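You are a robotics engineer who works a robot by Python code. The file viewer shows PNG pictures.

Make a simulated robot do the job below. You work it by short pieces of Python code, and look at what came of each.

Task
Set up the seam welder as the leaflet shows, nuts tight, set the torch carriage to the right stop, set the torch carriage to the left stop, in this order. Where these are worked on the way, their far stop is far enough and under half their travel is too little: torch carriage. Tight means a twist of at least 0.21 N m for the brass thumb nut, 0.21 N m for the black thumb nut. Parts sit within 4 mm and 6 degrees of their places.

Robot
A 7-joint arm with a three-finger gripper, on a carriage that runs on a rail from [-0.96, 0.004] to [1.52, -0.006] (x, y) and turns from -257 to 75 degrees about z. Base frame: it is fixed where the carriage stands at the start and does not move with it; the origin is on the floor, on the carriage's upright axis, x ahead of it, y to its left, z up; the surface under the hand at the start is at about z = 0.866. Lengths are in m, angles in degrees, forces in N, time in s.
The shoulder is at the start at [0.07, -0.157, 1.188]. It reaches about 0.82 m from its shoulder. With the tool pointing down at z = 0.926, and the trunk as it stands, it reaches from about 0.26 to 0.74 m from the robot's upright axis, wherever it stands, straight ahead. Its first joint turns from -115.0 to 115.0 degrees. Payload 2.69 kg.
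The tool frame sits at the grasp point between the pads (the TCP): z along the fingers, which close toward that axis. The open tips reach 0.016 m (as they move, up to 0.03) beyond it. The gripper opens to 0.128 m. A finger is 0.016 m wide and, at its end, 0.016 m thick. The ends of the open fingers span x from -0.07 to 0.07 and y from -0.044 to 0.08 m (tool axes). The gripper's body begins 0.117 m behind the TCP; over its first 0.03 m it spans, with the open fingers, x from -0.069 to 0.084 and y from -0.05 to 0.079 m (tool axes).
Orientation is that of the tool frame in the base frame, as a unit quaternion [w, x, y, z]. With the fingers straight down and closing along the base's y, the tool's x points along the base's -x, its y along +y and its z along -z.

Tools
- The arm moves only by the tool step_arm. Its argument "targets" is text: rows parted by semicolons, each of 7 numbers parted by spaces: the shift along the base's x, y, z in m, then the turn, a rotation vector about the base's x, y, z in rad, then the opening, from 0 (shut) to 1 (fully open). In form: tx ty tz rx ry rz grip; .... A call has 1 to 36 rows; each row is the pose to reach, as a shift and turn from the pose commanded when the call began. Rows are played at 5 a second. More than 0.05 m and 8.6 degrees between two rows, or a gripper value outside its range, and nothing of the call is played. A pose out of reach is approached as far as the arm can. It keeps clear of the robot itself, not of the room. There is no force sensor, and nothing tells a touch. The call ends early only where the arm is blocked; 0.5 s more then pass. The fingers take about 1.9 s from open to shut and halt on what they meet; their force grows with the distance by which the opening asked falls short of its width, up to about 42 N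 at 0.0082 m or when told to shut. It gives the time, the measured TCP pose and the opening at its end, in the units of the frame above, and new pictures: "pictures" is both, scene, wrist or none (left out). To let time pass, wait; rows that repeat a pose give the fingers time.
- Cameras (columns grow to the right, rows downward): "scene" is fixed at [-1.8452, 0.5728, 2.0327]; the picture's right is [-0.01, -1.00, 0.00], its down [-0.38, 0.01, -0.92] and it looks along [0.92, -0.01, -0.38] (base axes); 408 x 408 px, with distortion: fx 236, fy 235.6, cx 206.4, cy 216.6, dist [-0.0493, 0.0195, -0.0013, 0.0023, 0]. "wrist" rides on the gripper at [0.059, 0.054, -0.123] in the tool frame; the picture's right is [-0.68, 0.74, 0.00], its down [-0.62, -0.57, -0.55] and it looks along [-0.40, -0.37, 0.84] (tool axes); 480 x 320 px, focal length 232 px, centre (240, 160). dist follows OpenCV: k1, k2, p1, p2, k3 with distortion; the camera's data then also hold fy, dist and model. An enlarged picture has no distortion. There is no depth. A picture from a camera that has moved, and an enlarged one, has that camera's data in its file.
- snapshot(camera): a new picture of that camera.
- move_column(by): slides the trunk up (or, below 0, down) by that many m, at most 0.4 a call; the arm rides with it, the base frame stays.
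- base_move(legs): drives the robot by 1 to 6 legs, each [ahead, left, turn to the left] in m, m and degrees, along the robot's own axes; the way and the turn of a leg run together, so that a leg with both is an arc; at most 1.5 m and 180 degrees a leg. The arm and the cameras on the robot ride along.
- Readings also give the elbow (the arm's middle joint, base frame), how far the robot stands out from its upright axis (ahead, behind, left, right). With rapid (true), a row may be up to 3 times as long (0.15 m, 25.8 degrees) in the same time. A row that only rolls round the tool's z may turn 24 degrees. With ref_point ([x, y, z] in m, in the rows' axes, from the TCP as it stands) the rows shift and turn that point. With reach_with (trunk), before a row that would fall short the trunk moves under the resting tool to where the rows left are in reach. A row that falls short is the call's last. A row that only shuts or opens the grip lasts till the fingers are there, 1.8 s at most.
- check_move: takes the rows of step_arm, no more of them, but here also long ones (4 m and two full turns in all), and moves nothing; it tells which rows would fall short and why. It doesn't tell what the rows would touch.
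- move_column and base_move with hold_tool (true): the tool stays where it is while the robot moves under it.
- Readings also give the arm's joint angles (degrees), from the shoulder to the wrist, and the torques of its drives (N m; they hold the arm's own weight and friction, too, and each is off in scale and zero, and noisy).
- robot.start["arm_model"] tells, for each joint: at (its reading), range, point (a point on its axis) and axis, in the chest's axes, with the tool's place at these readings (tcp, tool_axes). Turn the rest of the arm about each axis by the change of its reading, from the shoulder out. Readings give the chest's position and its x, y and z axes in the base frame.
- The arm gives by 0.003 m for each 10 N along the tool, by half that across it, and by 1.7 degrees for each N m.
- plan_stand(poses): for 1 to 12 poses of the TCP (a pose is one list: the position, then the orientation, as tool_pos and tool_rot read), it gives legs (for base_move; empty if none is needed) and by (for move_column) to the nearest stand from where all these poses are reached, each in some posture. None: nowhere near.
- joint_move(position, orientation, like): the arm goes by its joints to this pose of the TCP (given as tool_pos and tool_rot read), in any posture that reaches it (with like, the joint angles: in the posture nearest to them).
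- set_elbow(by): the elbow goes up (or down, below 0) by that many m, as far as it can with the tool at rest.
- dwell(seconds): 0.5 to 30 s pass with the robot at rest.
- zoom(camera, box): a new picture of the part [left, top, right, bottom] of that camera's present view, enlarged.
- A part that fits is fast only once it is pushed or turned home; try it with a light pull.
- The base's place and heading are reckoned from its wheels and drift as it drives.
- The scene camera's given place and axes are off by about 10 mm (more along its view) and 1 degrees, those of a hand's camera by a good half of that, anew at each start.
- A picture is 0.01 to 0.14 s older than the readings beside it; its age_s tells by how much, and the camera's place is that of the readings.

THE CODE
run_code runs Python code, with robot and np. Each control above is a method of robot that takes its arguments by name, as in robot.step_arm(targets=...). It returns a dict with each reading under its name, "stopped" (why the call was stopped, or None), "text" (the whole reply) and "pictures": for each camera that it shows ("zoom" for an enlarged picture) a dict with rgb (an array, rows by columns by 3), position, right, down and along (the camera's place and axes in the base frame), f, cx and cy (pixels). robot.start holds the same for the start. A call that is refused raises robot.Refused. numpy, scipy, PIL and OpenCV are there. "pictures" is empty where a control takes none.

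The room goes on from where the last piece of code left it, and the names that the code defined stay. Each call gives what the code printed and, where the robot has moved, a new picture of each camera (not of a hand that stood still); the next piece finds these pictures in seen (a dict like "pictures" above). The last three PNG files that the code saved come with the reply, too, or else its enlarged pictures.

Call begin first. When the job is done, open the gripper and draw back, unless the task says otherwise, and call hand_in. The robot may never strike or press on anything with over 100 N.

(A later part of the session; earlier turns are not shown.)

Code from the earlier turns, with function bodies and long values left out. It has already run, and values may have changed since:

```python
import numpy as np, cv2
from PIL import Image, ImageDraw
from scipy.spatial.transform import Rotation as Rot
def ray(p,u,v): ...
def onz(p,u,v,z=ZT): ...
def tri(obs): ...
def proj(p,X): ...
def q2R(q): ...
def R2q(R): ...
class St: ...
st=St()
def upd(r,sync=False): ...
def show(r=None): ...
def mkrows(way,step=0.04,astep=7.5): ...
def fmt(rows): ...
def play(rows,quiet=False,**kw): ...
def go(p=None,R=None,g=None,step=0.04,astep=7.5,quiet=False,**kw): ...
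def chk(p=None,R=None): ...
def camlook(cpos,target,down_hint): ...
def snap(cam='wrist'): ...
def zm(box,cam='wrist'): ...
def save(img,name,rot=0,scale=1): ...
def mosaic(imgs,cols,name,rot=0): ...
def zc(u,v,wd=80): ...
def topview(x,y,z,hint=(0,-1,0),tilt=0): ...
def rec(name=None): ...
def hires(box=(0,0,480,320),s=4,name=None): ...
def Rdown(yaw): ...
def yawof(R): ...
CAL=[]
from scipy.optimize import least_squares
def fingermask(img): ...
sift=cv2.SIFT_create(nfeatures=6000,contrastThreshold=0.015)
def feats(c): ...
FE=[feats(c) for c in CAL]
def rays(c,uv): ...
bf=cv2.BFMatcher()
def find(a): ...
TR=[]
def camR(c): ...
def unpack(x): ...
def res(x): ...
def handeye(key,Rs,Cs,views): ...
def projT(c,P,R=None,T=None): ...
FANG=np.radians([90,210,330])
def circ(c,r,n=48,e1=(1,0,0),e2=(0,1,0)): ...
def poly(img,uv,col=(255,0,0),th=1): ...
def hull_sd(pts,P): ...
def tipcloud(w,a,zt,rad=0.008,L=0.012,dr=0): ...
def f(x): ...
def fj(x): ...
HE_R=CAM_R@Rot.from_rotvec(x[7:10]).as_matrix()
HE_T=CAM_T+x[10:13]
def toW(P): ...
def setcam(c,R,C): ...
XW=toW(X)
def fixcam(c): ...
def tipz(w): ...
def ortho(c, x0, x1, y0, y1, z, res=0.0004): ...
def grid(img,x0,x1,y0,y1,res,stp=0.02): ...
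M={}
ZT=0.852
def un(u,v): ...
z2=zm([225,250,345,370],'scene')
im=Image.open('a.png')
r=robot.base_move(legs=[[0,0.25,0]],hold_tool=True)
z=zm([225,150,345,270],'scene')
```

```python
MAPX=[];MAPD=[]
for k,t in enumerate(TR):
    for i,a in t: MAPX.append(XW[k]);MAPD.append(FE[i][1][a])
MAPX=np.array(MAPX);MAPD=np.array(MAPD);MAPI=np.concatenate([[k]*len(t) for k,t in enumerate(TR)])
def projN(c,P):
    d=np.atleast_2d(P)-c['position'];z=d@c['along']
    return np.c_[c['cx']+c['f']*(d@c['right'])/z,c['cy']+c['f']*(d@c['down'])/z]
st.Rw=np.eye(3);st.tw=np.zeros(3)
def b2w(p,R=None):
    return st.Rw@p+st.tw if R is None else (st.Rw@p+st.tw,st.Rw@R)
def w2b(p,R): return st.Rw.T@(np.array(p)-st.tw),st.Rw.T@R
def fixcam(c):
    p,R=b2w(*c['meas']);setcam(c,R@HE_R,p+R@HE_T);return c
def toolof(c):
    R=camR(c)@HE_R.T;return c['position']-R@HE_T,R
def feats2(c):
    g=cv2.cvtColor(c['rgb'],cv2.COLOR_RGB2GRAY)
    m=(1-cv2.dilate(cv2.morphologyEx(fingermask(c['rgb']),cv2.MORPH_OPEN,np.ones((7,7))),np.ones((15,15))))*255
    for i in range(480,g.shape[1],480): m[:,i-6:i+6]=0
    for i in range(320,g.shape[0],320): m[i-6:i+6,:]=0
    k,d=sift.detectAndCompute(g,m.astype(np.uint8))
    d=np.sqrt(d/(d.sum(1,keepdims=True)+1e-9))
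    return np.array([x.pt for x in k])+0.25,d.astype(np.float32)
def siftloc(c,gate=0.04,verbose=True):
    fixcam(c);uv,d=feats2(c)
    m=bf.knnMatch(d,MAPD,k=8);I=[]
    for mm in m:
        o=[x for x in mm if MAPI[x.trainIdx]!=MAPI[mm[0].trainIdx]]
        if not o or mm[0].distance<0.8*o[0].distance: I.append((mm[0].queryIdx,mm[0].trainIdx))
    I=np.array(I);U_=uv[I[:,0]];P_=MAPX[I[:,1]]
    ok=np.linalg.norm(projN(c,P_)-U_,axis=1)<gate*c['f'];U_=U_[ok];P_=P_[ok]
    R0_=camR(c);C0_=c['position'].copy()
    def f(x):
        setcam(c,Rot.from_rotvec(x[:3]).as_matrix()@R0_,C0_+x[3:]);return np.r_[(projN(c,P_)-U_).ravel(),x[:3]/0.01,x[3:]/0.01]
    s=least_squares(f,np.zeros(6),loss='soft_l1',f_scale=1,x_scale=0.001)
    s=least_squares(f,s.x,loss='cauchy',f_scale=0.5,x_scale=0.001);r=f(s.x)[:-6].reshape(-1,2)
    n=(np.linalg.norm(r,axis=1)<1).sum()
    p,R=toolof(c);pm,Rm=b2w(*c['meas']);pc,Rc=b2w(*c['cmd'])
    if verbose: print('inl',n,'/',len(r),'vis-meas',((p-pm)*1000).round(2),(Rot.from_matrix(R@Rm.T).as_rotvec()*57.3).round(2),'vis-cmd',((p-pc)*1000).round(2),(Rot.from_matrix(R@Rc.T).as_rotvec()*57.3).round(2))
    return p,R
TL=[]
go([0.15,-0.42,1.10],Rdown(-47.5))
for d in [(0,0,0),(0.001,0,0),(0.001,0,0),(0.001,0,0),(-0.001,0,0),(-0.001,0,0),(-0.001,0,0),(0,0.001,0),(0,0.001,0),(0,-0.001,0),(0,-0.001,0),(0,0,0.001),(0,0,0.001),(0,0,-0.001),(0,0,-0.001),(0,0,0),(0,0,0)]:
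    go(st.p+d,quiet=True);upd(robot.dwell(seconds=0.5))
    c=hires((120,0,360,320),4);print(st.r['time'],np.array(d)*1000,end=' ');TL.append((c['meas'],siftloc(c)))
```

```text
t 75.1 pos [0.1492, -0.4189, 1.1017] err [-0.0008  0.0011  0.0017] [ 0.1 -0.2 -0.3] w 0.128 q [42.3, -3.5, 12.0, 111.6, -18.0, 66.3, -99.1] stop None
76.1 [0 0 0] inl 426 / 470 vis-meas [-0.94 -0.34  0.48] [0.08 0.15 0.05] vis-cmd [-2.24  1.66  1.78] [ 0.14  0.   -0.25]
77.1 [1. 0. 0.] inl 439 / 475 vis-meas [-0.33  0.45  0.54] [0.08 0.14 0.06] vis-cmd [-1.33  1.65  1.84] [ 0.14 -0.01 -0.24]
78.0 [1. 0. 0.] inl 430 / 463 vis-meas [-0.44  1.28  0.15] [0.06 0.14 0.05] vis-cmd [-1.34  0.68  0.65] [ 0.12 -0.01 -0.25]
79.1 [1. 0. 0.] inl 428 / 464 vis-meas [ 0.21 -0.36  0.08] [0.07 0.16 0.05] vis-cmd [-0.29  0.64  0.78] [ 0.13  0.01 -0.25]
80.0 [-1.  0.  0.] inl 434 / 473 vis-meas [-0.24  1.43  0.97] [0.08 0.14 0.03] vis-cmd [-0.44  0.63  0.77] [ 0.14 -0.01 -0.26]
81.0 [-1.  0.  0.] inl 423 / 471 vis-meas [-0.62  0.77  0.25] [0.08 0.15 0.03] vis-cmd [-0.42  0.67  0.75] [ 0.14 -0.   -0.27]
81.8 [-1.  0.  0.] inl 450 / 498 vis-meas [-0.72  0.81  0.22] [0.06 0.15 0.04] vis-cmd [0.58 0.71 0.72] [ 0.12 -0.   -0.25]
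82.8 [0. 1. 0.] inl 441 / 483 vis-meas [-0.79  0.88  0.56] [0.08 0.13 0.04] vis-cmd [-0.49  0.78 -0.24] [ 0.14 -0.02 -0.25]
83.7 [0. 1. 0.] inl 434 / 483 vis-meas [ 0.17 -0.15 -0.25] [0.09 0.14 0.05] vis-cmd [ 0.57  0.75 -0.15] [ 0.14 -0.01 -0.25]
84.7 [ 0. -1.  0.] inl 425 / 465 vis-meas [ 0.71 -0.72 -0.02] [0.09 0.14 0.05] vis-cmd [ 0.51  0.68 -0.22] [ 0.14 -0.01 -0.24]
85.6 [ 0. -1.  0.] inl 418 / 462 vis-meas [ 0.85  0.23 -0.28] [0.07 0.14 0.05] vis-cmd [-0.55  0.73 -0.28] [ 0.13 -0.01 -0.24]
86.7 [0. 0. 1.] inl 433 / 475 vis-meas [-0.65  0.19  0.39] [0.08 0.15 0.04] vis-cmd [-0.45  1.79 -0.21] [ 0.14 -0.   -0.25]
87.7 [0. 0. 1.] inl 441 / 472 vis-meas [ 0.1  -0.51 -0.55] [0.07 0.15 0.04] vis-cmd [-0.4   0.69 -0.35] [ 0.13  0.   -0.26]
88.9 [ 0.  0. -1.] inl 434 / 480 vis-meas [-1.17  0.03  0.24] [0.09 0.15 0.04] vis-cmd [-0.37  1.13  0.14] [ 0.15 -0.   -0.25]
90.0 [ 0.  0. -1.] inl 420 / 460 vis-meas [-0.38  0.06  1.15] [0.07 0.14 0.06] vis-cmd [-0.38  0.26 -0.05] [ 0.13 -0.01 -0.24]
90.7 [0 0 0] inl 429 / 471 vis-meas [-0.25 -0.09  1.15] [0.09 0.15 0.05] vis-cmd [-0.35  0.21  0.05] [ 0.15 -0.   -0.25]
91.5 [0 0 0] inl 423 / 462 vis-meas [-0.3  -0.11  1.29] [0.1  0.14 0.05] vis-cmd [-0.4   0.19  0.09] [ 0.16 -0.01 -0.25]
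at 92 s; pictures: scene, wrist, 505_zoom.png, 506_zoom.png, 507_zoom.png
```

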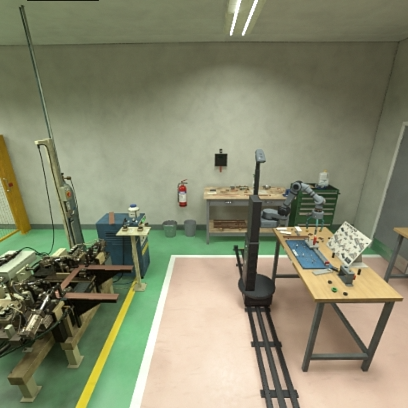

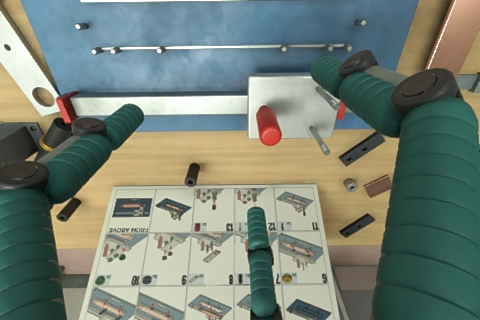

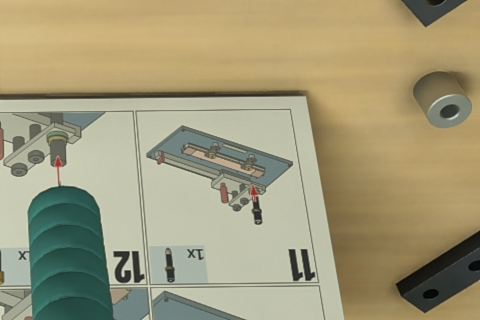

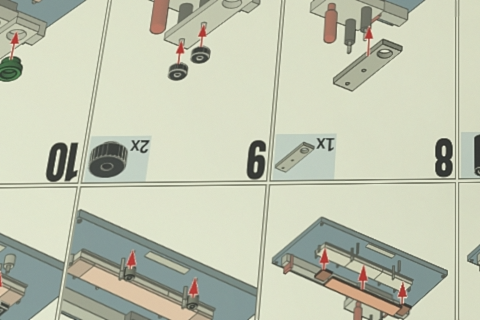

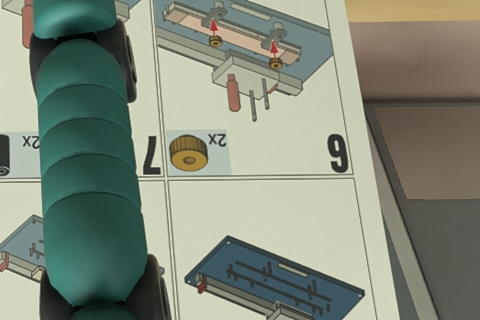

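```python
def probe(tag):
    c=hires((120,160,360,320),4);p,R=siftloc(c,verbose=False)
    print(st.r['time'],tag,'cmd',((st.p-P0)*1000).round(2),'vis',((p-P0)*1000).round(2),'meas',((st.mp-P0)*1000).round(1),st.r['chest position'],st.r['trunk travel left (down, up)'])
P0=st.p.copy()
for d in [(0.00025,0,0)]*8+[(0,0,-0.00025)]*6+[(0,0,0)]*3:
    go(st.p+d,quiet=True);probe('')
for i in range(3): upd(robot.dwell(seconds=2));probe('dwell')
play([(st.p,st.R,st.g)]*10,True);probe('hold10')
play([(st.p,st.R,st.g)]*10,True);probe('hold10')
save(np.zeros((8,8,3)),'a.png')
```

```text
92.1  cmd [0.25 0.   0.  ] vis [-0.48 -0.66 -0.  ] meas [-1.4 -0.8 -0.4] [0.4443, -0.0018, 1.2073] [-0.825, 0.165]
92.5  cmd [0.5 0.  0. ] vis [ 0.53  0.2  -0.07] meas [ 1.9  0.2 -0.5] [0.4443, -0.0017, 1.2073] [-0.825, 0.165]
92.8  cmd [0.75 0.   0.  ] vis [ 0.54  0.16 -0.11] meas [ 1.9  0.  -0.5] [0.4442, -0.0018, 1.2073] [-0.825, 0.165]
93.3  cmd [1. 0. 0.] vis [ 0.5  -0.7  -0.07] meas [ 0.2 -1.  -0.4] [0.4442, -0.0018, 1.2073] [-0.825, 0.165]
93.8  cmd [1.25 0.   0.  ] vis [ 1.5  -0.79 -0.12] meas [ 1.5 -1.9 -1.1] [0.4443, -0.0018, 1.2073] [-0.825, 0.165]
94.4  cmd [1.5 0.  0. ] vis [0.51 0.32 0.01] meas [-1.4 -0.4 -1. ] [0.4443, -0.0017, 1.2073] [-0.825, 0.165]
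94.6  cmd [1.75 0.   0.  ] vis [0.2  0.45 0.06] meas [-1.5 -0.4 -1. ] [0.4443, -0.0018, 1.2073] [-0.825, 0.165]
95.0  cmd [2. 0. 0.] vis [ 1.14  0.66 -0.11] meas [ 0.8 -0.1 -0.3] [0.4443, -0.0017, 1.2073] [-0.825, 0.165]
95.5  cmd [ 2.    0.   -0.25] vis [ 1.32  0.62 -1.12] meas [ 0.6  0.  -2.3] [0.4443, -0.0017, 1.2073] [-0.825, 0.165]
95.8  cmd [ 2.   0.  -0.5] vis [ 1.33  0.61 -1.07] meas [ 0.6  0.  -2.2] [0.4443, -0.0017, 1.2073] [-0.825, 0.165]
96.1  cmd [ 2.    0.   -0.75] vis [ 1.26  0.53 -1.01] meas [ 0.6  0.  -2.2] [0.4443, -0.0017, 1.2073] [-0.825, 0.165]
96.6  cmd [ 2.  0. -1.] vis [ 1.34  1.53 -1.03] meas [ 0.5  1.8 -1.4] [0.4443, -0.0017, 1.2073] [-0.825, 0.165]
96.9  cmd [ 2.    0.   -1.25] vis [ 1.22  1.62 -1.02] meas [ 0.4  1.8 -1.4] [0.4443, -0.0018, 1.2073] [-0.825, 0.165]
97.4  cmd [ 2.   0.  -1.5] vis [ 2.35  0.64 -1.11] meas [ 2.3  2.3 -1.4] [0.4443, -0.0018, 1.2073] [-0.825, 0.165]
97.6  cmd [ 2.   0.  -1.5] vis [ 2.24  0.64 -1.04] meas [ 2.2  2.3 -1.4] [0.4442, -0.0017, 1.2073] [-0.825, 0.165]
97.9  cmd [ 2.   0.  -1.5] vis [ 2.29  0.59 -1.09] meas [ 2.3  2.3 -1.4] [0.4443, -0.0018, 1.2073] [-0.825, 0.165]
98.2  cmd [ 2.   0.  -1.5] vis [ 2.34  0.62 -1.1 ] meas [ 2.3  2.3 -1.4] [0.4443, -0.0017, 1.2073] [-0.825, 0.165]
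100.2 dwell cmd [ 2.   0.  -1.5] vis [ 2.29  0.62 -1.07] meas [ 2.3  2.3 -1.4] [0.4443, -0.0017, 1.2073] [-0.825, 0.165]
102.2 dwell cmd [ 2.   0.  -1.5] vis [ 2.27  0.64 -1.09] meas [ 2.3  2.3 -1.4] [0.4443, -0.0017, 1.2073] [-0.825, 0.165]
104.2 dwell cmd [ 2.   0.  -1.5] vis [ 2.27  0.59 -1.03] meas [ 2.3  2.3 -1.4] [0.4443, -0.0017, 1.2073] [-0.825, 0.165]
106.3 hold10 cmd [ 2.   0.  -1.5] vis [ 2.24  0.65 -1.06] meas [ 2.3  2.3 -1.4] [0.4443, -0.0017, 1.2073] [-0.825, 0.165]
108.4 hold10 cmd [ 2.   0.  -1.5] vis [ 2.31  0.58 -1.03] meas [ 2.3  2.3 -1.4] [0.4443, -0.0017, 1.2073] [-0.825, 0.165]
at 108 s; pictures: scene, wrist, a.png
```

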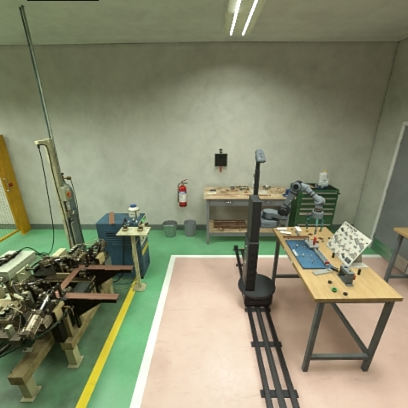

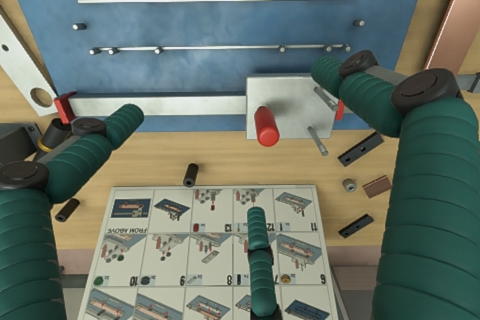

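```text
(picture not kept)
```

```python
def knuck(c,uv90,uv330):
    def f(x):
        rho,z,t=x;out=[]
        for a,uv,sg in ((np.radians(90),uv90,-1),(np.radians(330),uv330,1)):
            P_=np.array([rho*np.cos(a)-sg*t*np.sin(a),rho*np.sin(a)+sg*t*np.cos(a),z]);out+=list(projT(c,P_)[0]-uv)
        return out
    s=least_squares(f,[0.08,-0.02,0.01],x_scale=0.001);print((s.x*1000).round(1),s.fun.round(1));return s.x
k1=knuck(CAL[1],(1412,244),(357,491));k2=knuck(CAL[1],(1675,337),(85,686))
for k in (k1,k2):
    a=np.radians(330);P_=np.array([k[0]*np.cos(a)-k[2]*np.sin(a),k[0]*np.sin(a)+k[2]*np.cos(a),k[1]]);print('mm/px',((P_-HE_T)@HE_R)[2]/930*1000)
def wgo(p=None,R=None,g=None,**kw):
    pw,Rw=b2w(st.p,st.R)
    pb,Rb=w2b(pw if p is None else p,Rw if R is None else R)
    return go(pb,Rb,g,**kw)
SV=[]
for cp,T,hint in [((0.50,-0.32,1.17),(0.60,-0.40,ZT),(1,-0.6,0)),((0.55,-0.42,1.17),(0.56,-0.58,ZT),(0.1,-1,0)),((0.60,-0.33,1.17),(0.55,-0.42,ZT),(-0.4,-1,0))]:
    p,R=camlook(np.array(cp),T,hint);print(p,R[:,2],yawof(R));chk(p,R)
```

```text
[ 78.8 -22.6   9.4] [-0.3 -1.3  0.3  1.5]
[ 80.2 -63.8   8.9] [ 0.2  0.9 -0.2 -1.1]
mm/px 0.1241664271320997
mm/px 0.08694125682460885
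[ 0.541 -0.355  1.033] [-0.1988  0.0582 -0.9783] 10.747833771969173
every row is in reach
[ 0.5525 -0.4851  1.038 ] [-0.0295  0.1117 -0.9933] -41.990477514533396
every row is in reach
[ 0.577  -0.3678  1.0296] [ 0.063   0.2625 -0.9629] -70.58110350317273
every row is in reach
at 108 s; pictures: scene, wrist
```

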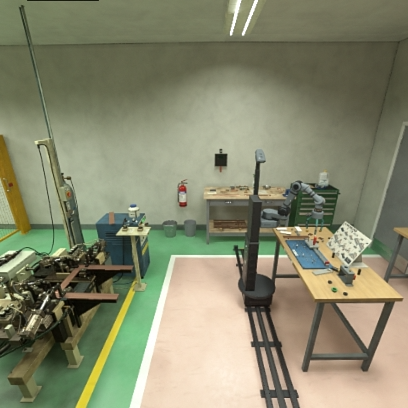

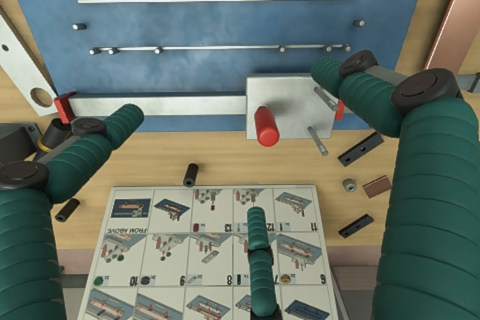

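```python
wgo([0.45,-0.42,1.10])
for cp,T,hint in [((0.50,-0.32,1.17),(0.60,-0.40,ZT),(1,-0.6,0)),((0.60,-0.33,1.17),(0.55,-0.42,ZT),(-0.4,-1,0)),((0.55,-0.47,1.17),(0.52,-0.64,ZT),(-0.1,-1,0))]:
    p,R=camlook(np.array(cp),T,hint);wgo(p,R);upd(robot.dwell(seconds=0.5));SV.append(fixcam(hires(s=4)))
save(SV[0],'a.png');save(SV[1],'b.png');save(SV[2],'c.png')
```

```text
t 111.0 pos [0.4503, -0.4202, 1.0975] err [ 0.0003 -0.0002 -0.0025] [ 0.1 -0.2 -0.3] w 0.128 q [5.0, -10.3, -7.3, 135.9, -16.1, 60.1, -53.0] stop None
t 113.1 pos [0.5387, -0.3546, 1.033] err [-0.0023  0.0004 -0.    ] [-0.1  0.3  0.4] w 0.128 q [-9.2, -30.2, 4.0, 146.9, -23.0, 46.2, -64.9] stop None
t 116.7 pos [0.5761, -0.3685, 1.0288] err [-0.0009 -0.0007 -0.0008] [ 0.1 -0.1  0.3] w 0.128 q [-2.3, -23.1, 12.8, 135.9, 0.4, 52.0, -20.0] stop None
t 118.8 pos [0.5384, -0.5391, 1.0398] err [ 0.002  -0.0013 -0.0002] [-0.  -0.1  0.1] w 0.128 q [1.5, -18.3, 27.4, 104.2, -17.2, 63.0, -36.8] stop None
at 119 s; pictures: scene, wrist, a.png, b.png, c.png
```

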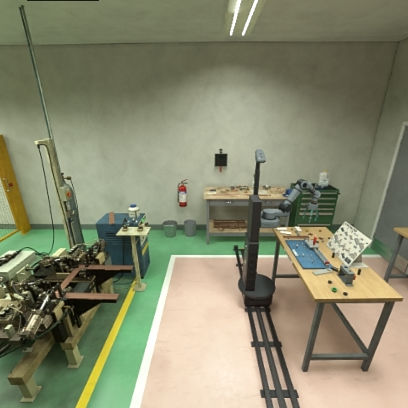

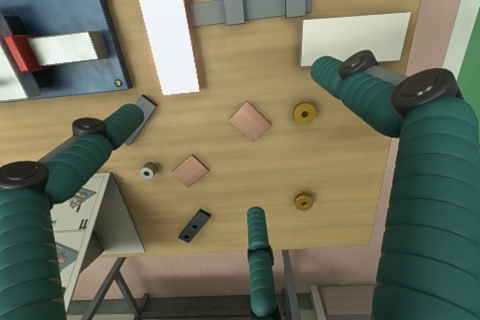

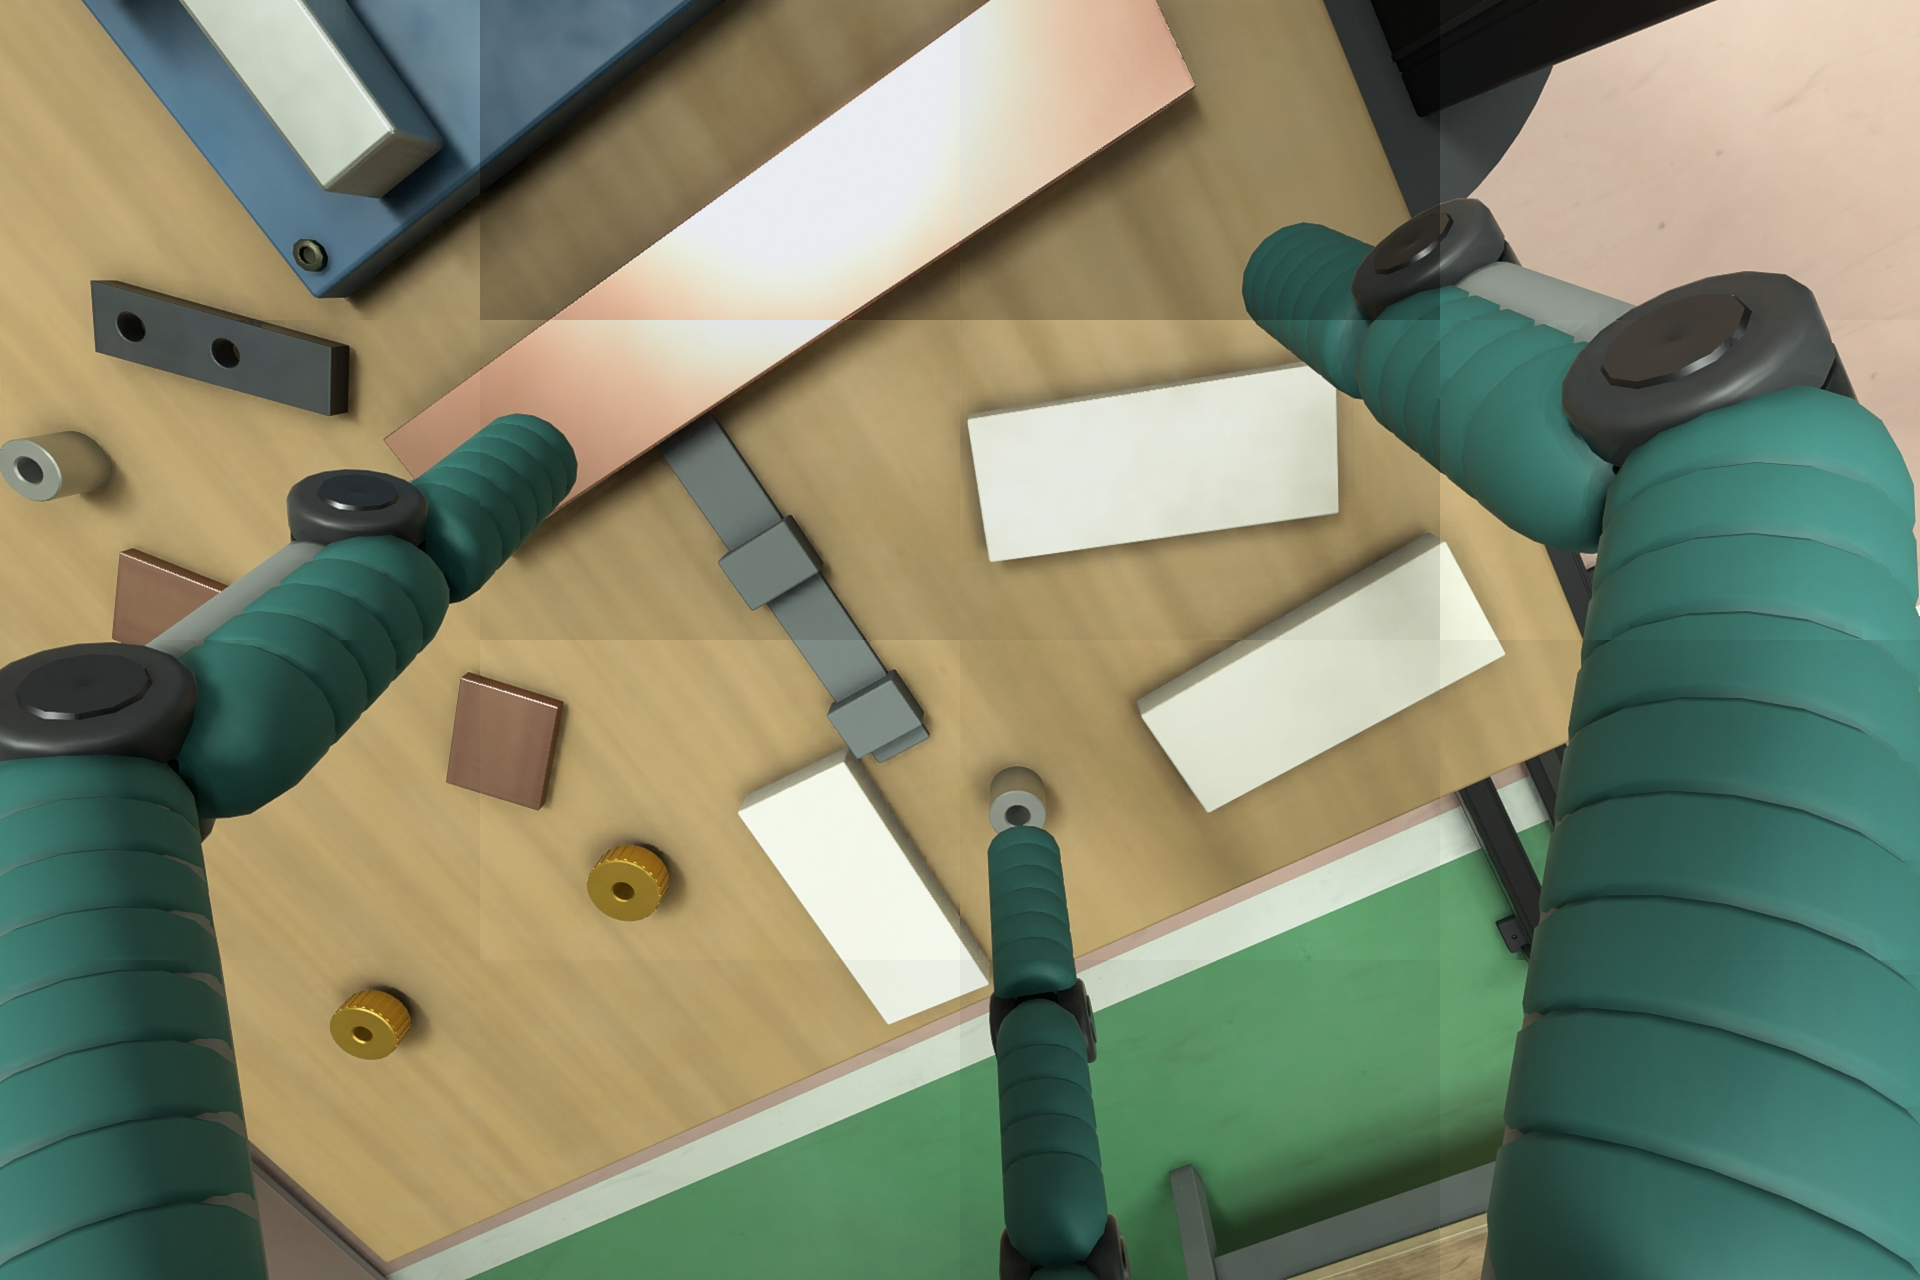

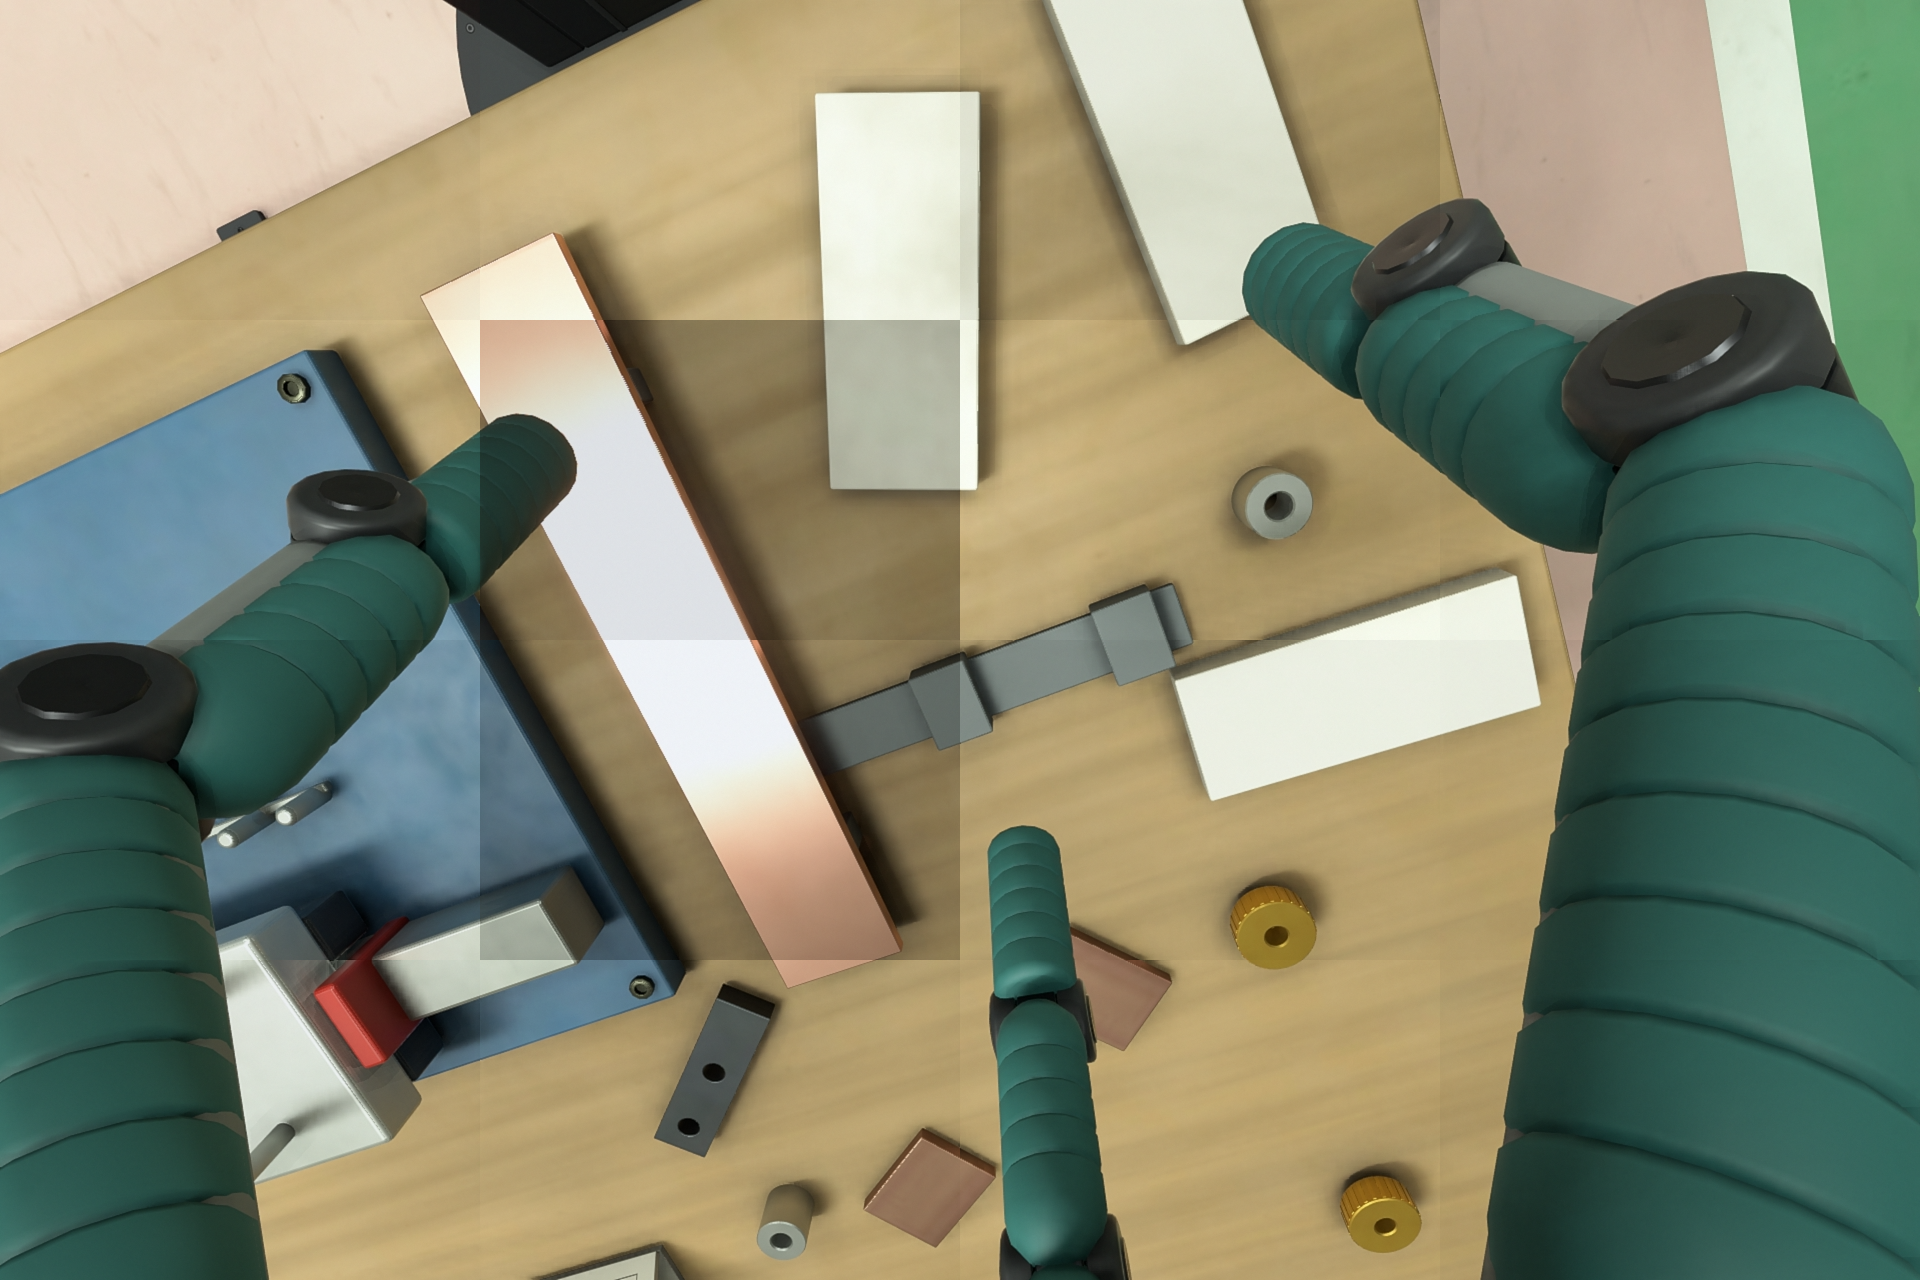

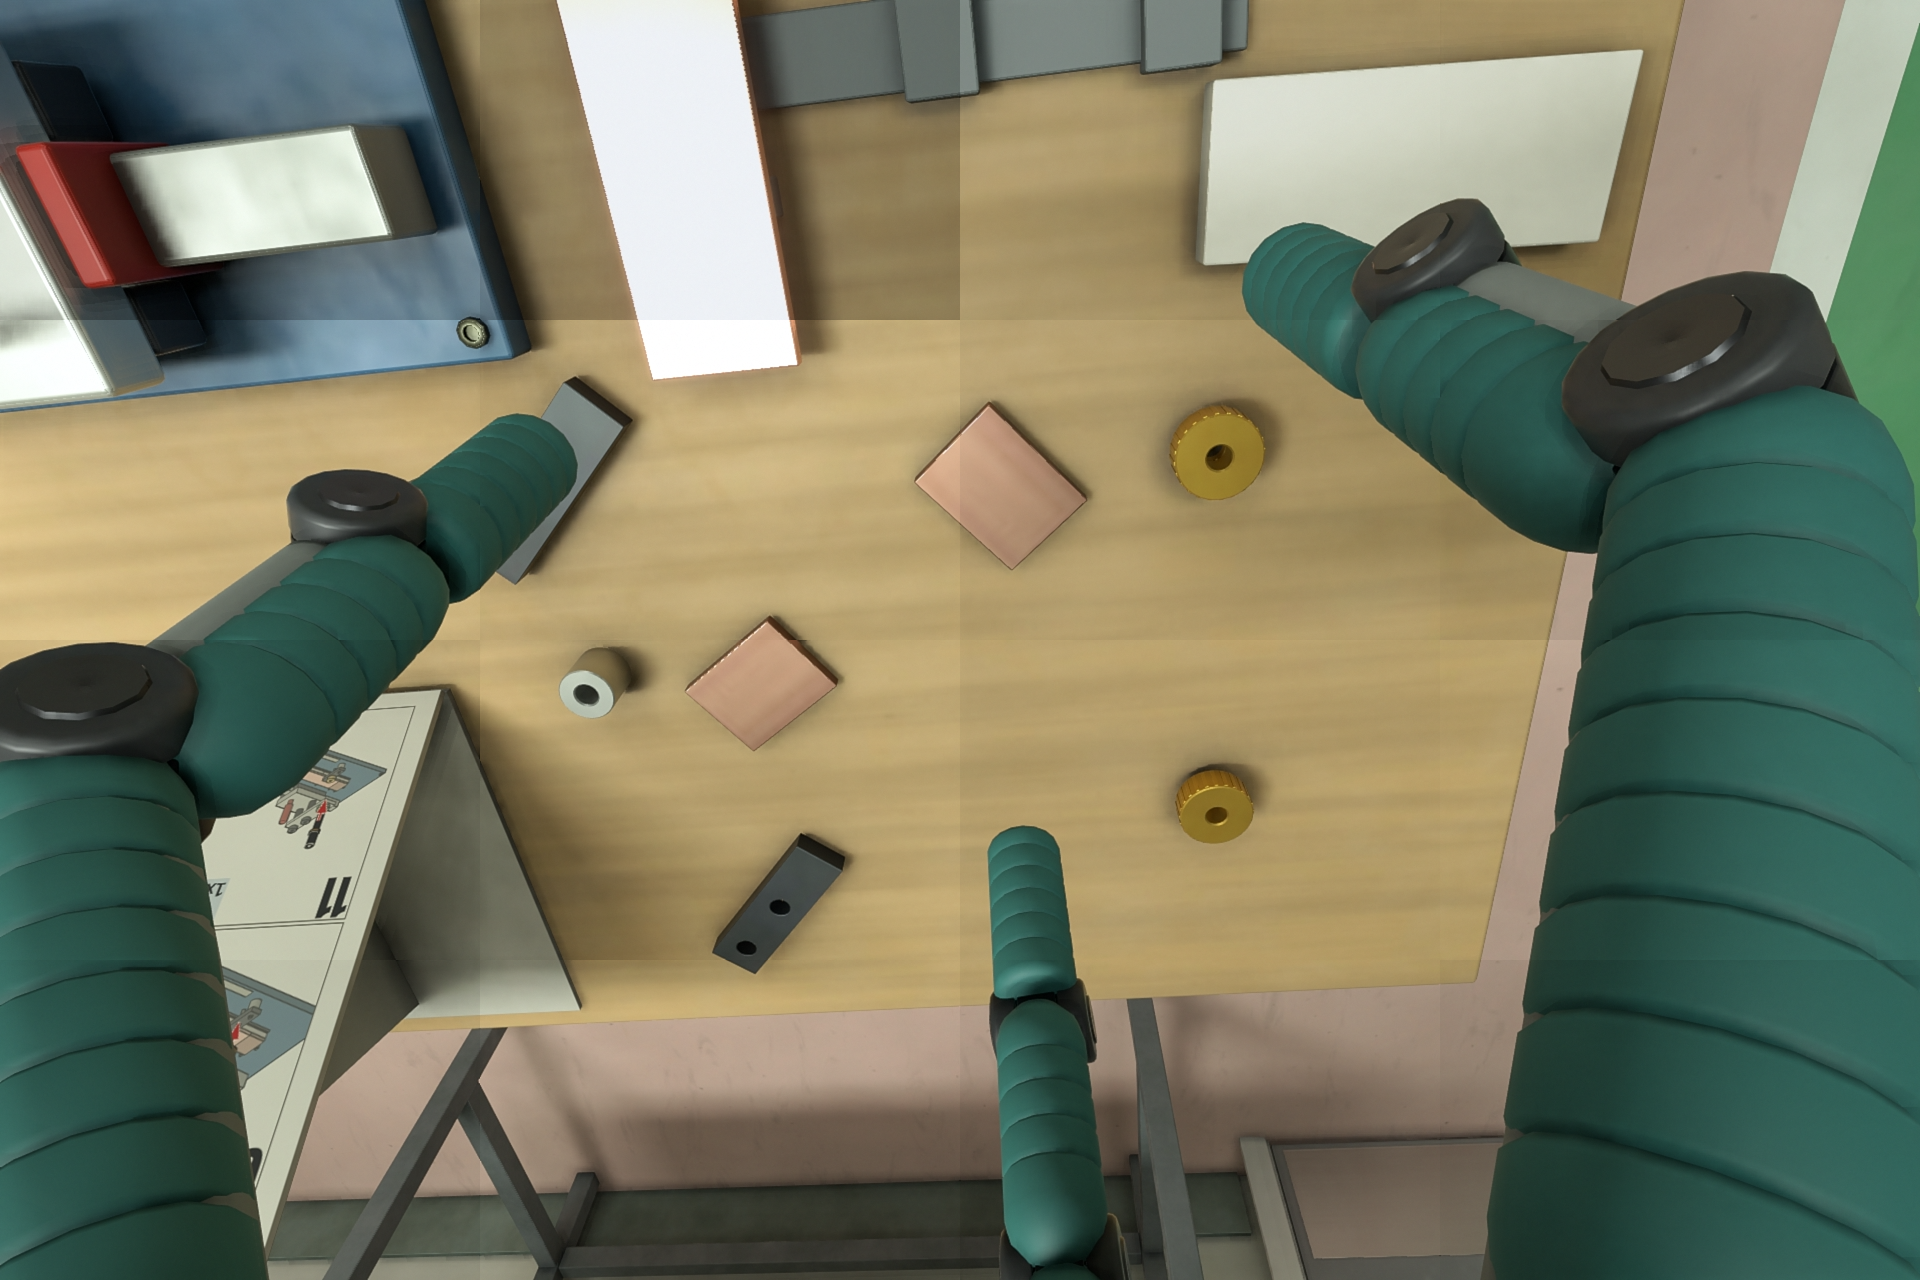

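```python
def miniBA(views,O,known={},sp=0.0008,sr=0.0015):
    ks=list(O);X0=np.array([tri(O[k])[0] for k in ks]);R0=[camR(c) for c in views];C0=[c['position'].copy() for c in views];n=len(views)
    def f(x):
        for i,c in enumerate(views): setcam(c,Rot.from_rotvec(x[6*i:6*i+3]).as_matrix()@R0[i],C0[i]+x[6*i+3:6*i+6])
        X=x[6*n:].reshape(-1,3);out=[]
        for k,P_ in zip(ks,X):
            for c,u,v in O[k]: out+=list((projN(c,P_)[0]-[u,v])/1.0)
            if k in known: out+=list((P_-known[k])/0.0004)
        return np.r_[out,(x[:6*n].reshape(n,6)/([sr]*3+[sp]*3)).ravel()]
    s=least_squares(f,np.r_[np.zeros(6*n),X0.ravel()],x_scale=0.001,loss='soft_l1');f(s.x)
    print('cam corr',(s.x[:6*n].reshape(n,6)*([57.3]*3+[1000]*3)).round(2))
    out={}
    for k,P_ in zip(ks,s.x[6*n:].reshape(-1,3)):
        out[k]=P_;print(k,(P_*1000).round(1),[round(float(np.linalg.norm(projN(c,P_)[0]-[u,v])),1) for c,u,v in O[k]])
    return out
a,b,c=SV
O={'scBL':[(a,309,255),(b,641,987),(c,471,332)],
'tb1':[(a,968,419),(b,831,488)],'tb2':[(a,990,561),(b,977,488)],'tb3':[(a,1338,512),(b,979,92)],'tc1':[(a,1141,714),(b,1185,343)],
'ta1':[(a,846,762),(b,1177,680),(c,1213,82)],'ta2':[(a,988,984),(b,1516,576),(c,1642,50)],'ta3':[(a,889,1023),(b,1540,705),(c,1599,240)],'ta4':[(a,739,812),(b,1212,800),(c,1205,264)],
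's1':[(a,384,440),(b,787,988),(c,652,379)],'s2':[(b,900,951),(c,797,365)],'s3':[(a,1194,86),(b,554,233)],
't11':[(c,989,405),(a,558,708)],'t12':[(c,916,482),(a,461,679)],'t13':[(c,1011,569),(a,447,781),(b,1124,1050)],'t14':[(c,1085,499),(a,540,809),(b,1170,982)],
't21':[(b,921,1136),(c,769,620)],'t22':[(b,994,1176),(c,836,685)],'t23':[(b,936,1247),(c,753,750)],'t24':[(b,865,1206),(c,686,690)],
'brass1':[(a,623,890),(b,1276,936),(c,1219,457)],'brass2':[(a,362,1034),(b,1385,1226),(c,1216,815)],'sp1':[(a,29,469),(b,781,1241),(c,586,694)],'sp2':[(a,1017,814),(b,1278,505)],
'st1h1':[(a,131,326),(b,688,1127)],'st1h2':[(a,225,352),(b,713,1072)],'st1c1':[(a,92,281),(b,655,1137)],'st1c2':[(a,96,351),(b,704,1156),(c,515,583)],'st1c3':[(a,330,415),(b,769,1019),(c,623,428)],'st1c4':[(a,333,347),(b,716,1001),(c,565,384)]}
Q=miniBA(SV,O,known={'scBL':M['scBL'],'sp1':M['spacer1'],'st1h2':M['strap1h2']})
D=lambda p,q:round(float(np.linalg.norm(Q[p]-Q[q])*1000),1)
print('tile',D('ta1','ta2'),D('ta2','ta3'),D('ta3','ta4'),D('ta4','ta1'),D('tb1','tb2'),D('tb2','tb3'),'strip',D('s1','s2'),D('s2','s3'),'tab',D('t11','t12'),D('t12','t13'),D('t21','t22'),D('t22','t23'),'strap',D('st1c1','st1c2'),D('st1c2','st1c3'),D('st1h1','st1h2'))
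print('tablecorner',onz(c,1475,982,ZT))
```

```text
cam corr [[-0.   -0.03  0.09  0.13  0.19 -0.07]
 [-0.03  0.07 -0.08 -0.64 -0.55  0.75]
 [ 0.01  0.08 -0.06 -0.87  0.7   0.13]]
scBL [ 377.3 -505.5  867. ] [0.7, 1.0, 0.5]
tb1 [ 529.8 -353.4  861.1] [0.0, 0.0]
tb2 [ 575.7 -372.   860.9] [0.5, 0.4]
tb3 [ 620.4 -262.4  862. ] [0.5, 0.4]
tc1 [ 654.7 -353.9  861.3] [0.4, 0.4]
ta1 [ 616.3 -461.6  860.7] [1.2, 0.7, 1.9]
ta2 [ 733.6 -467.1  862.7] [0.4, 0.3, 0.2]
ta3 [ 731.5 -516.   862.4] [0.8, 0.9, 1.2]
ta4 [ 613.6 -510.4  861.9] [0.5, 0.4, 0.5]
s1 [ 432.8 -526.2  867.3] [0.3, 0.3, 0.3]
s2 [ 481.3 -526.9  866.2] [0.2, 0.2]
s3 [ 482.4 -247.8  864. ] [0.0, 0.0]
t11 [ 542.4 -549.   854.8] [0.1, 0.2]
t12 [ 513.6 -573.7  855.4] [0.4, 0.4]
t13 [ 544.8 -611.4  854. ] [0.4, 0.4, 0.9]
t14 [ 573.6 -586.1  854.6] [0.5, 1.1, 0.4]
t21 [ 448.7 -623.6  854.4] [1.2, 0.9]
t22 [ 469.9 -655.3  853.9] [0.5, 0.5]
t23 [ 430.4 -682.7  855.5] [0.6, 0.5]
t24 [ 407.7 -653.3  852.1] [0.5, 0.4]
brass1 [ 618.4 -571.9  865.5] [0.6, 0.2, 0.4]
brass2 [ 620.  -724.3  866.1] [0.3, 0.5, 0.4]
sp1 [ 374.8 -642.1  868.9] [0.5, 0.9, 0.6]
sp2 [ 665.8 -413.4  867.3] [0.8, 0.6]
st1h1 [ 357.5 -580.3  859. ] [0.2, 0.3]
st1h2 [ 380.7 -558.2  859.1] [0.4, 0.5]
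st1c1 [ 340.  -581.5  857.5] [0.1, 0.1]
st1c2 [ 356.6 -597.2  859. ] [0.7, 0.6, 0.4]
st1c3 [ 414.3 -543.3  857.6] [0.5, 0.6, 0.4]
st1c4 [ 398.2 -526.4  857.4] [2.1, 3.2, 0.5]
tile 117.5 49.0 118.0 49.0 49.6 118.4 strip 48.5 279.2 tab 37.9 48.9 38.1 48.1 strap 22.9 78.9 32.0
tablecorner [ 0.7462 -0.8458  0.852 ]
at 119 s; pictures: none, as the robot has not moved
```

```python
from scipy.ndimage import map_coordinates
def Rz(d): return Rot.from_euler('z',d,degrees=True).as_matrix()
I3=np.eye(3)
def seg(p,q,n=None,ds=0.002,m=0.0012):
    p=np.array(p,float);q=np.array(q,float);L=np.linalg.norm(q-p);t=(q-p)/L
    n=n or max(2,int(round((L-2*m)/ds)));m=min(m,L*0.25)
    s=np.linspace(m,L-m,n);return p+s[:,None]*t,np.tile(t,(n,1))
# a model is a function (params, campos) -> list of (P,T,vis)
def e_circle(c,r,R=I3,n=32,C=None,side=0):
    a=(np.arange(n)+0.5)*2*np.pi/n;rad=np.cos(a)[:,None]*R[:,0]+np.sin(a)[:,None]*R[:,1]
    P=np.array(c)+r*rad;T=-np.sin(a)[:,None]*R[:,0]+np.cos(a)[:,None]*R[:,1]
    vis=np.ones(n,bool)
    if side:
        v=C-P;v-=np.outer(v@R[:,2],R[:,2]);v/=np.linalg.norm(v,axis=1,keepdims=True);vis=side*(v*rad).sum(1)>0.1
    return [(P,T,vis)]
def e_sil(c,r,h0,h1,C,R=I3,n=8):
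    c=np.array(c,float);ax=R[:,2];v=C-c;v-=ax*(v@ax);d=np.linalg.norm(v);v/=d;w=np.cross(ax,v);k=min(r/d,0.999);out=[]
    for sg in (1,-1):
        o=c+r*(k*v+sg*np.sqrt(1-k*k)*w);P,T=seg(o+ax*h0,o+ax*h1,n,m=0.0005);out.append((P,T,np.full(n,d>r*2)))
    return out
def e_cyl(ctop,r,h,C,R=I3,hole=0,bottom=True,n=32):
    ctop=np.array(ctop,float)
    o=e_circle(ctop,r,R,n)+e_sil(ctop,r,-h,0,C,R)
    if bottom: o+=e_circle(ctop-R[:,2]*h,r,R,n,C,1)
    if hole: o+=e_circle(ctop,hole,R,n//2)
    return o
def e_box(ctop,lx,ly,h,C,R=I3,n=(24,12,3),bottom=True,vert=True):
    ctop=np.array(ctop,float);cs=[ctop+R@np.array([sx*lx/2,sy*ly/2,0]) for sx,sy in ((1,1),(-1,1),(-1,-1),(1,-1))]
    nr=[R[:,1],-R[:,0],-R[:,1],R[:,0]];fv=[(C-cs[i])@nr[i]>0.01 for i in range(4)];dz=-R[:,2]*h;o=[]
    for i in range(4):
        k=n[i%2];P,T=seg(cs[i],cs[(i+1)%4],k);o.append((P,T,np.ones(k,bool)))
        if bottom: o.append((P+dz,T,np.full(k,fv[i])))
        if vert: P,T=seg(cs[i],cs[i]+dz,n[2]);o.append((P,T,np.full(n[2],fv[i] or fv[i-1])))
    return o
def cat(l): return np.concatenate([x[0] for x in l]),np.concatenate([x[1] for x in l]),np.concatenate([x[2] for x in l])
def fingerpts(w):
    out=[];r=w/2+0.008;zt=tipz(w)
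    for a in FANG:
        er=np.array([np.cos(a),np.sin(a),0]);et=np.array([-np.sin(a),np.cos(a),0]);ez=np.array([0,0,1.])
        disc=lambda c,rad,hw: np.r_[circ(c+et*hw,rad,12,er,ez),circ(c-et*hw,rad,12,er,ez)]
        k1=er*(r+0.0068)+ez*(zt-0.0386);k2=er*(r+0.008)+ez*(zt-0.080)
        out+=[np.r_[circ(er*r+ez*zt,0.008,16),circ(er*r+ez*(zt-0.034),0.008,16)],disc(k1,0.0088,0.009),np.r_[circ(er*(r+0.003)+ez*(zt-0.04),0.010,12),circ(er*(r+0.003)+ez*(zt-0.08),0.011,12)],disc(k2,0.0095,0.009)]
    return out
def prep(c):
    if 'G' in c: return
    im=cv2.GaussianBlur(np.sqrt(c['rgb'].astype(np.float32)/255)*255,(0,0),0.9)
    c['G']=im
    m=cv2.morphologyEx(fingermask(c['rgb']),cv2.MORPH_OPEN,np.ones((9,9))) if not c.get('nocolor') else np.zeros(im.shape[:2],np.uint8)
    for P in fingerpts(c.get('wtrue',c['r']['gripper_width'])):
        cv2.fillConvexPoly(m,cv2.convexHull(np.round(projT(c,P)).astype(np.int32)),1)
    c['occ']=cv2.dilate(m,np.ones((7,7)))
def normals(c,P,T):
    uv=projN(c,P);t=projN(c,P+T*1e-4)-uv;t/=np.linalg.norm(t,axis=1,keepdims=True)+1e-12
    return uv,np.c_[-t[:,1],t[:,0]]
def profile(c,uv,nr,rng):
    s=np.arange(-rng-1,rng+1.01,0.5);tt=np.c_[nr[:,1],-nr[:,0]];acc=0
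    for k in (-1.5,0,1.5):
        Q_=uv[:,None]+s[None,:,None]*nr[:,None]+k*tt[:,None]-0.5
        acc=acc+cv2.remap(c['G'],Q_[...,0].astype(np.float32),Q_[...,1].astype(np.float32),cv2.INTER_LINEAR)
    g=np.linalg.norm(acc[:,4:]-acc[:,:-4],axis=2)/6;Q_=Q_[:,2:-2]+0.5;s=s[2:-2]
    H,W=c['occ'].shape;ui=np.clip(Q_[...,0],0,W-1).astype(int);vi=np.clip(Q_[...,1],0,H-1).astype(int)
    bad=(c['occ'][vi,ui]>0)|(np.abs((Q_[...,0]+240)%480-240)<4)|(np.abs((Q_[...,1]+160)%320-160)<4)|(Q_[...,0]<0)|(Q_[...,0]>W)|(Q_[...,1]<0)|(Q_[...,1]>H)
    if c.get('occ2') is not None: bad|=c['occ2'][vi,ui]>0
    g[bad]=0;return s,g,bad
def findedges(c,P,T,vis,rng,thr=1.5):
    uv,nr=normals(c,P,T);vis=vis&((P-c['position'])@c['along']>0.02);uv[~vis]=-100
    s,g,bad=profile(c,uv,nr,rng)
    sc=np.minimum(g,25)**0.7*np.exp(-0.5*(s/(rng*0.8))**2)[None]
    pk=np.zeros_like(g,bool);pk[:,1:-1]=(g[:,1:-1]>=g[:,:-2])&(g[:,1:-1]>g[:,2:])&~bad[:,:-2]&~bad[:,2:]
    sc[~pk]=0;j=sc.argmax(1);i=np.arange(len(P));j=np.clip(j,1,len(s)-2)
    den=g[i,j-1]-2*g[i,j]+g[i,j+1];off=s[j]+0.25*(g[i,j-1]-g[i,j+1])/np.where(den<-1e-6,den,-1e9)
    ok=vis&(g[i,j]>thr)&(sc[i,j]>0)&~bad[:,len(s)//2]
    return uv+off[:,None]*nr,nr,ok,g[i,j]
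def efit(views,model,x0,sig,rngs=(10,6,3,2),setc=None,verbose=True,thr=1.5):
    x0=np.array(x0,float);sig=np.array(sig,float);x=x0.copy()
    for c in views: prep(c)
    for rng in rngs:
        Ds=[]
        for c in views:
            if setc: setc(c,x)
            P,T,vis=cat(model(x,c['position']));Ds.append(findedges(c,P,T,vis,rng,thr))
        def f(y):
            xx=x0+y*sig;out=[]
            for c,(q,nr,ok,g) in zip(views,Ds):
                if setc: setc(c,xx)
                P=cat(model(xx,c['position']))[0][ok];out.append(((projN(c,P)-q[ok])*nr[ok]).sum(1)*np.sqrt(np.minimum(g[ok],8)/8))
            return np.concatenate(out+[y*2.0])
        n=len(x)
        def rho(z):
            s2=(max(0.6,rng/4))**2;o=np.empty((3,len(z)));o[0]=s2*np.log1p(z/s2);o[1]=1/(1+z/s2);o[2]=-o[1]**2/s2
            o[0,-n:]=z[-n:];o[1,-n:]=1;o[2,-n:]=0;return o
        s=least_squares(f,(x-x0)/sig,loss=rho,max_nfev=15,diff_step=None);x=x0+s.x*sig
    r=f(s.x)[:-n]
    efit.info=(len(r),int((np.abs(r)<1).sum()),float(np.median(np.abs(r))) if len(r) else 9)
    J=s.jac;efit.sd=np.sqrt(np.diag(np.linalg.pinv(J.T@J)))*sig*2
    if verbose: print('edges %d inl %d med %.2f'%efit.info)
    return x
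def draw(c,l,col=(255,0,255),img=None):
    img=c['rgb'].copy() if img is None else img
    P,T,vis=cat(l);vis=vis&((P-c['position'])@c['along']>0.02)
    for u,v in projN(c,P[vis]):
        if abs(u)<5000 and abs(v)<5000: cv2.circle(img,(int(round((u-0.5)*16)),int(round((v-0.5)*16))),16,col,-1,cv2.LINE_AA,4)
    return img
def crop(c,img,P,w=240,h=None):
    h=h or w;u,v=np.round(projN(c,P)[0]).astype(int)
    return cv2.getRectSubPix(img,(2*w+1,2*h+1),(float(u),float(v)))
# welder model
WX=dict(x=0.1293,y=-0.355,z=0.8645,yaw=-0.27)
def Wp(lx,ly,lz=0): return np.array([WX['x'],WX['y'],WX['z']])+Rz(WX['yaw'])@np.array([lx,ly,lz])
def Wl(P): return Rz(-WX['yaw'])@(np.array(P)-[WX['x'],WX['y'],WX['z']])
for k in ('studR','pinR','studL','pinL','endR','endL','b1','b2','b3','b4','b5','b6','csF','csB','scBR','scBL','handle','railF_R','railF_L'): print(k,(Wl(M[k])*1000).round(1))
# tiles heights
def tilemodel(x,C): return e_box([x[0],x[1],x[2]],x[4],x[5],x[6],C,Rz(x[3]))
T0={}
for k,cen,yaw in (('a',(Q['ta1']+Q['ta3'])/2,-2.7),('b',(Q['tb1']+Q['tb3'])/2,67.8)):
    x=efit(SV,tilemodel,[*cen,yaw,0.118,0.049,0.011],[.002,.002,.002,2,.002,.002,.003],rngs=(6,4,3,2));print(k,x,x[2]-x[6]);T0[k]=x
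cs=[onz(SV[0],*uv,0.8615) for uv in ((1141,714),(1208,811),(1504,654),(1445,543))];d=cs[3]-cs[0]
x=efit(SV[:2],tilemodel,[*np.mean(cs,0),np.degrees(np.arctan2(d[1],d[0])),0.118,0.049,0.011],[.002,.002,.002,2,.002,.002,.003],rngs=(6,4,3,2));print('c',x,x[2]-x[6]);T0['c']=x
mosaic([crop(c,draw(c,tilemodel(T0[k],c['position'])),T0[k][:3],240,180) for c,k in ((SV[0],'a'),(SV[2],'a'),(SV[0],'c'),(SV[0],'b'))],2,'a.png')
```

```text
studR [-85.1  50.   41.2]
pinR [-84.9  82.   32.6]
studL [85.  50.  41.6]
pinL [85.2 82.  33.1]
endR [-184.4   -0.2   19.5]
endL [184.4   0.5  18.3]
b1 [-173.8  -29.8   19. ]
b2 [-148.1  -29.9   18.7]
b3 [-84.9 -29.9  18.1]
b4 [ 85.  -29.9  18. ]
b5 [148.2 -29.7  18.3]
b6 [174.3 -29.8  18.1]
csF [130.1 -75.  121.6]
csB [ 129.7 -133.   122. ]
scBR [-250.4 -150.     0.6]
scBL [ 248.8 -149.4    2.4]
handle [  57.8 -105.   129.8]
railF_R [-179.9   27.6    1.9]
railF_L [179.3  27.6   3.1]
edges 267 inl 250 med 0.16
a [ 0.6736 -0.4888  0.8624 -2.786   0.1187  0.0497  0.0122] 0.8501407201967572
edges 141 inl 138 med 0.12
b [ 0.5752 -0.3081  0.862  67.7386  0.1187  0.0497  0.0108] 0.8512062573254338
edges 157 inl 157 med 0.12
c [ 0.6756 -0.2937  0.8633 93.296   0.1185  0.0496  0.0125] 0.8508267685898399
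at 119 s; pictures: a.png
```

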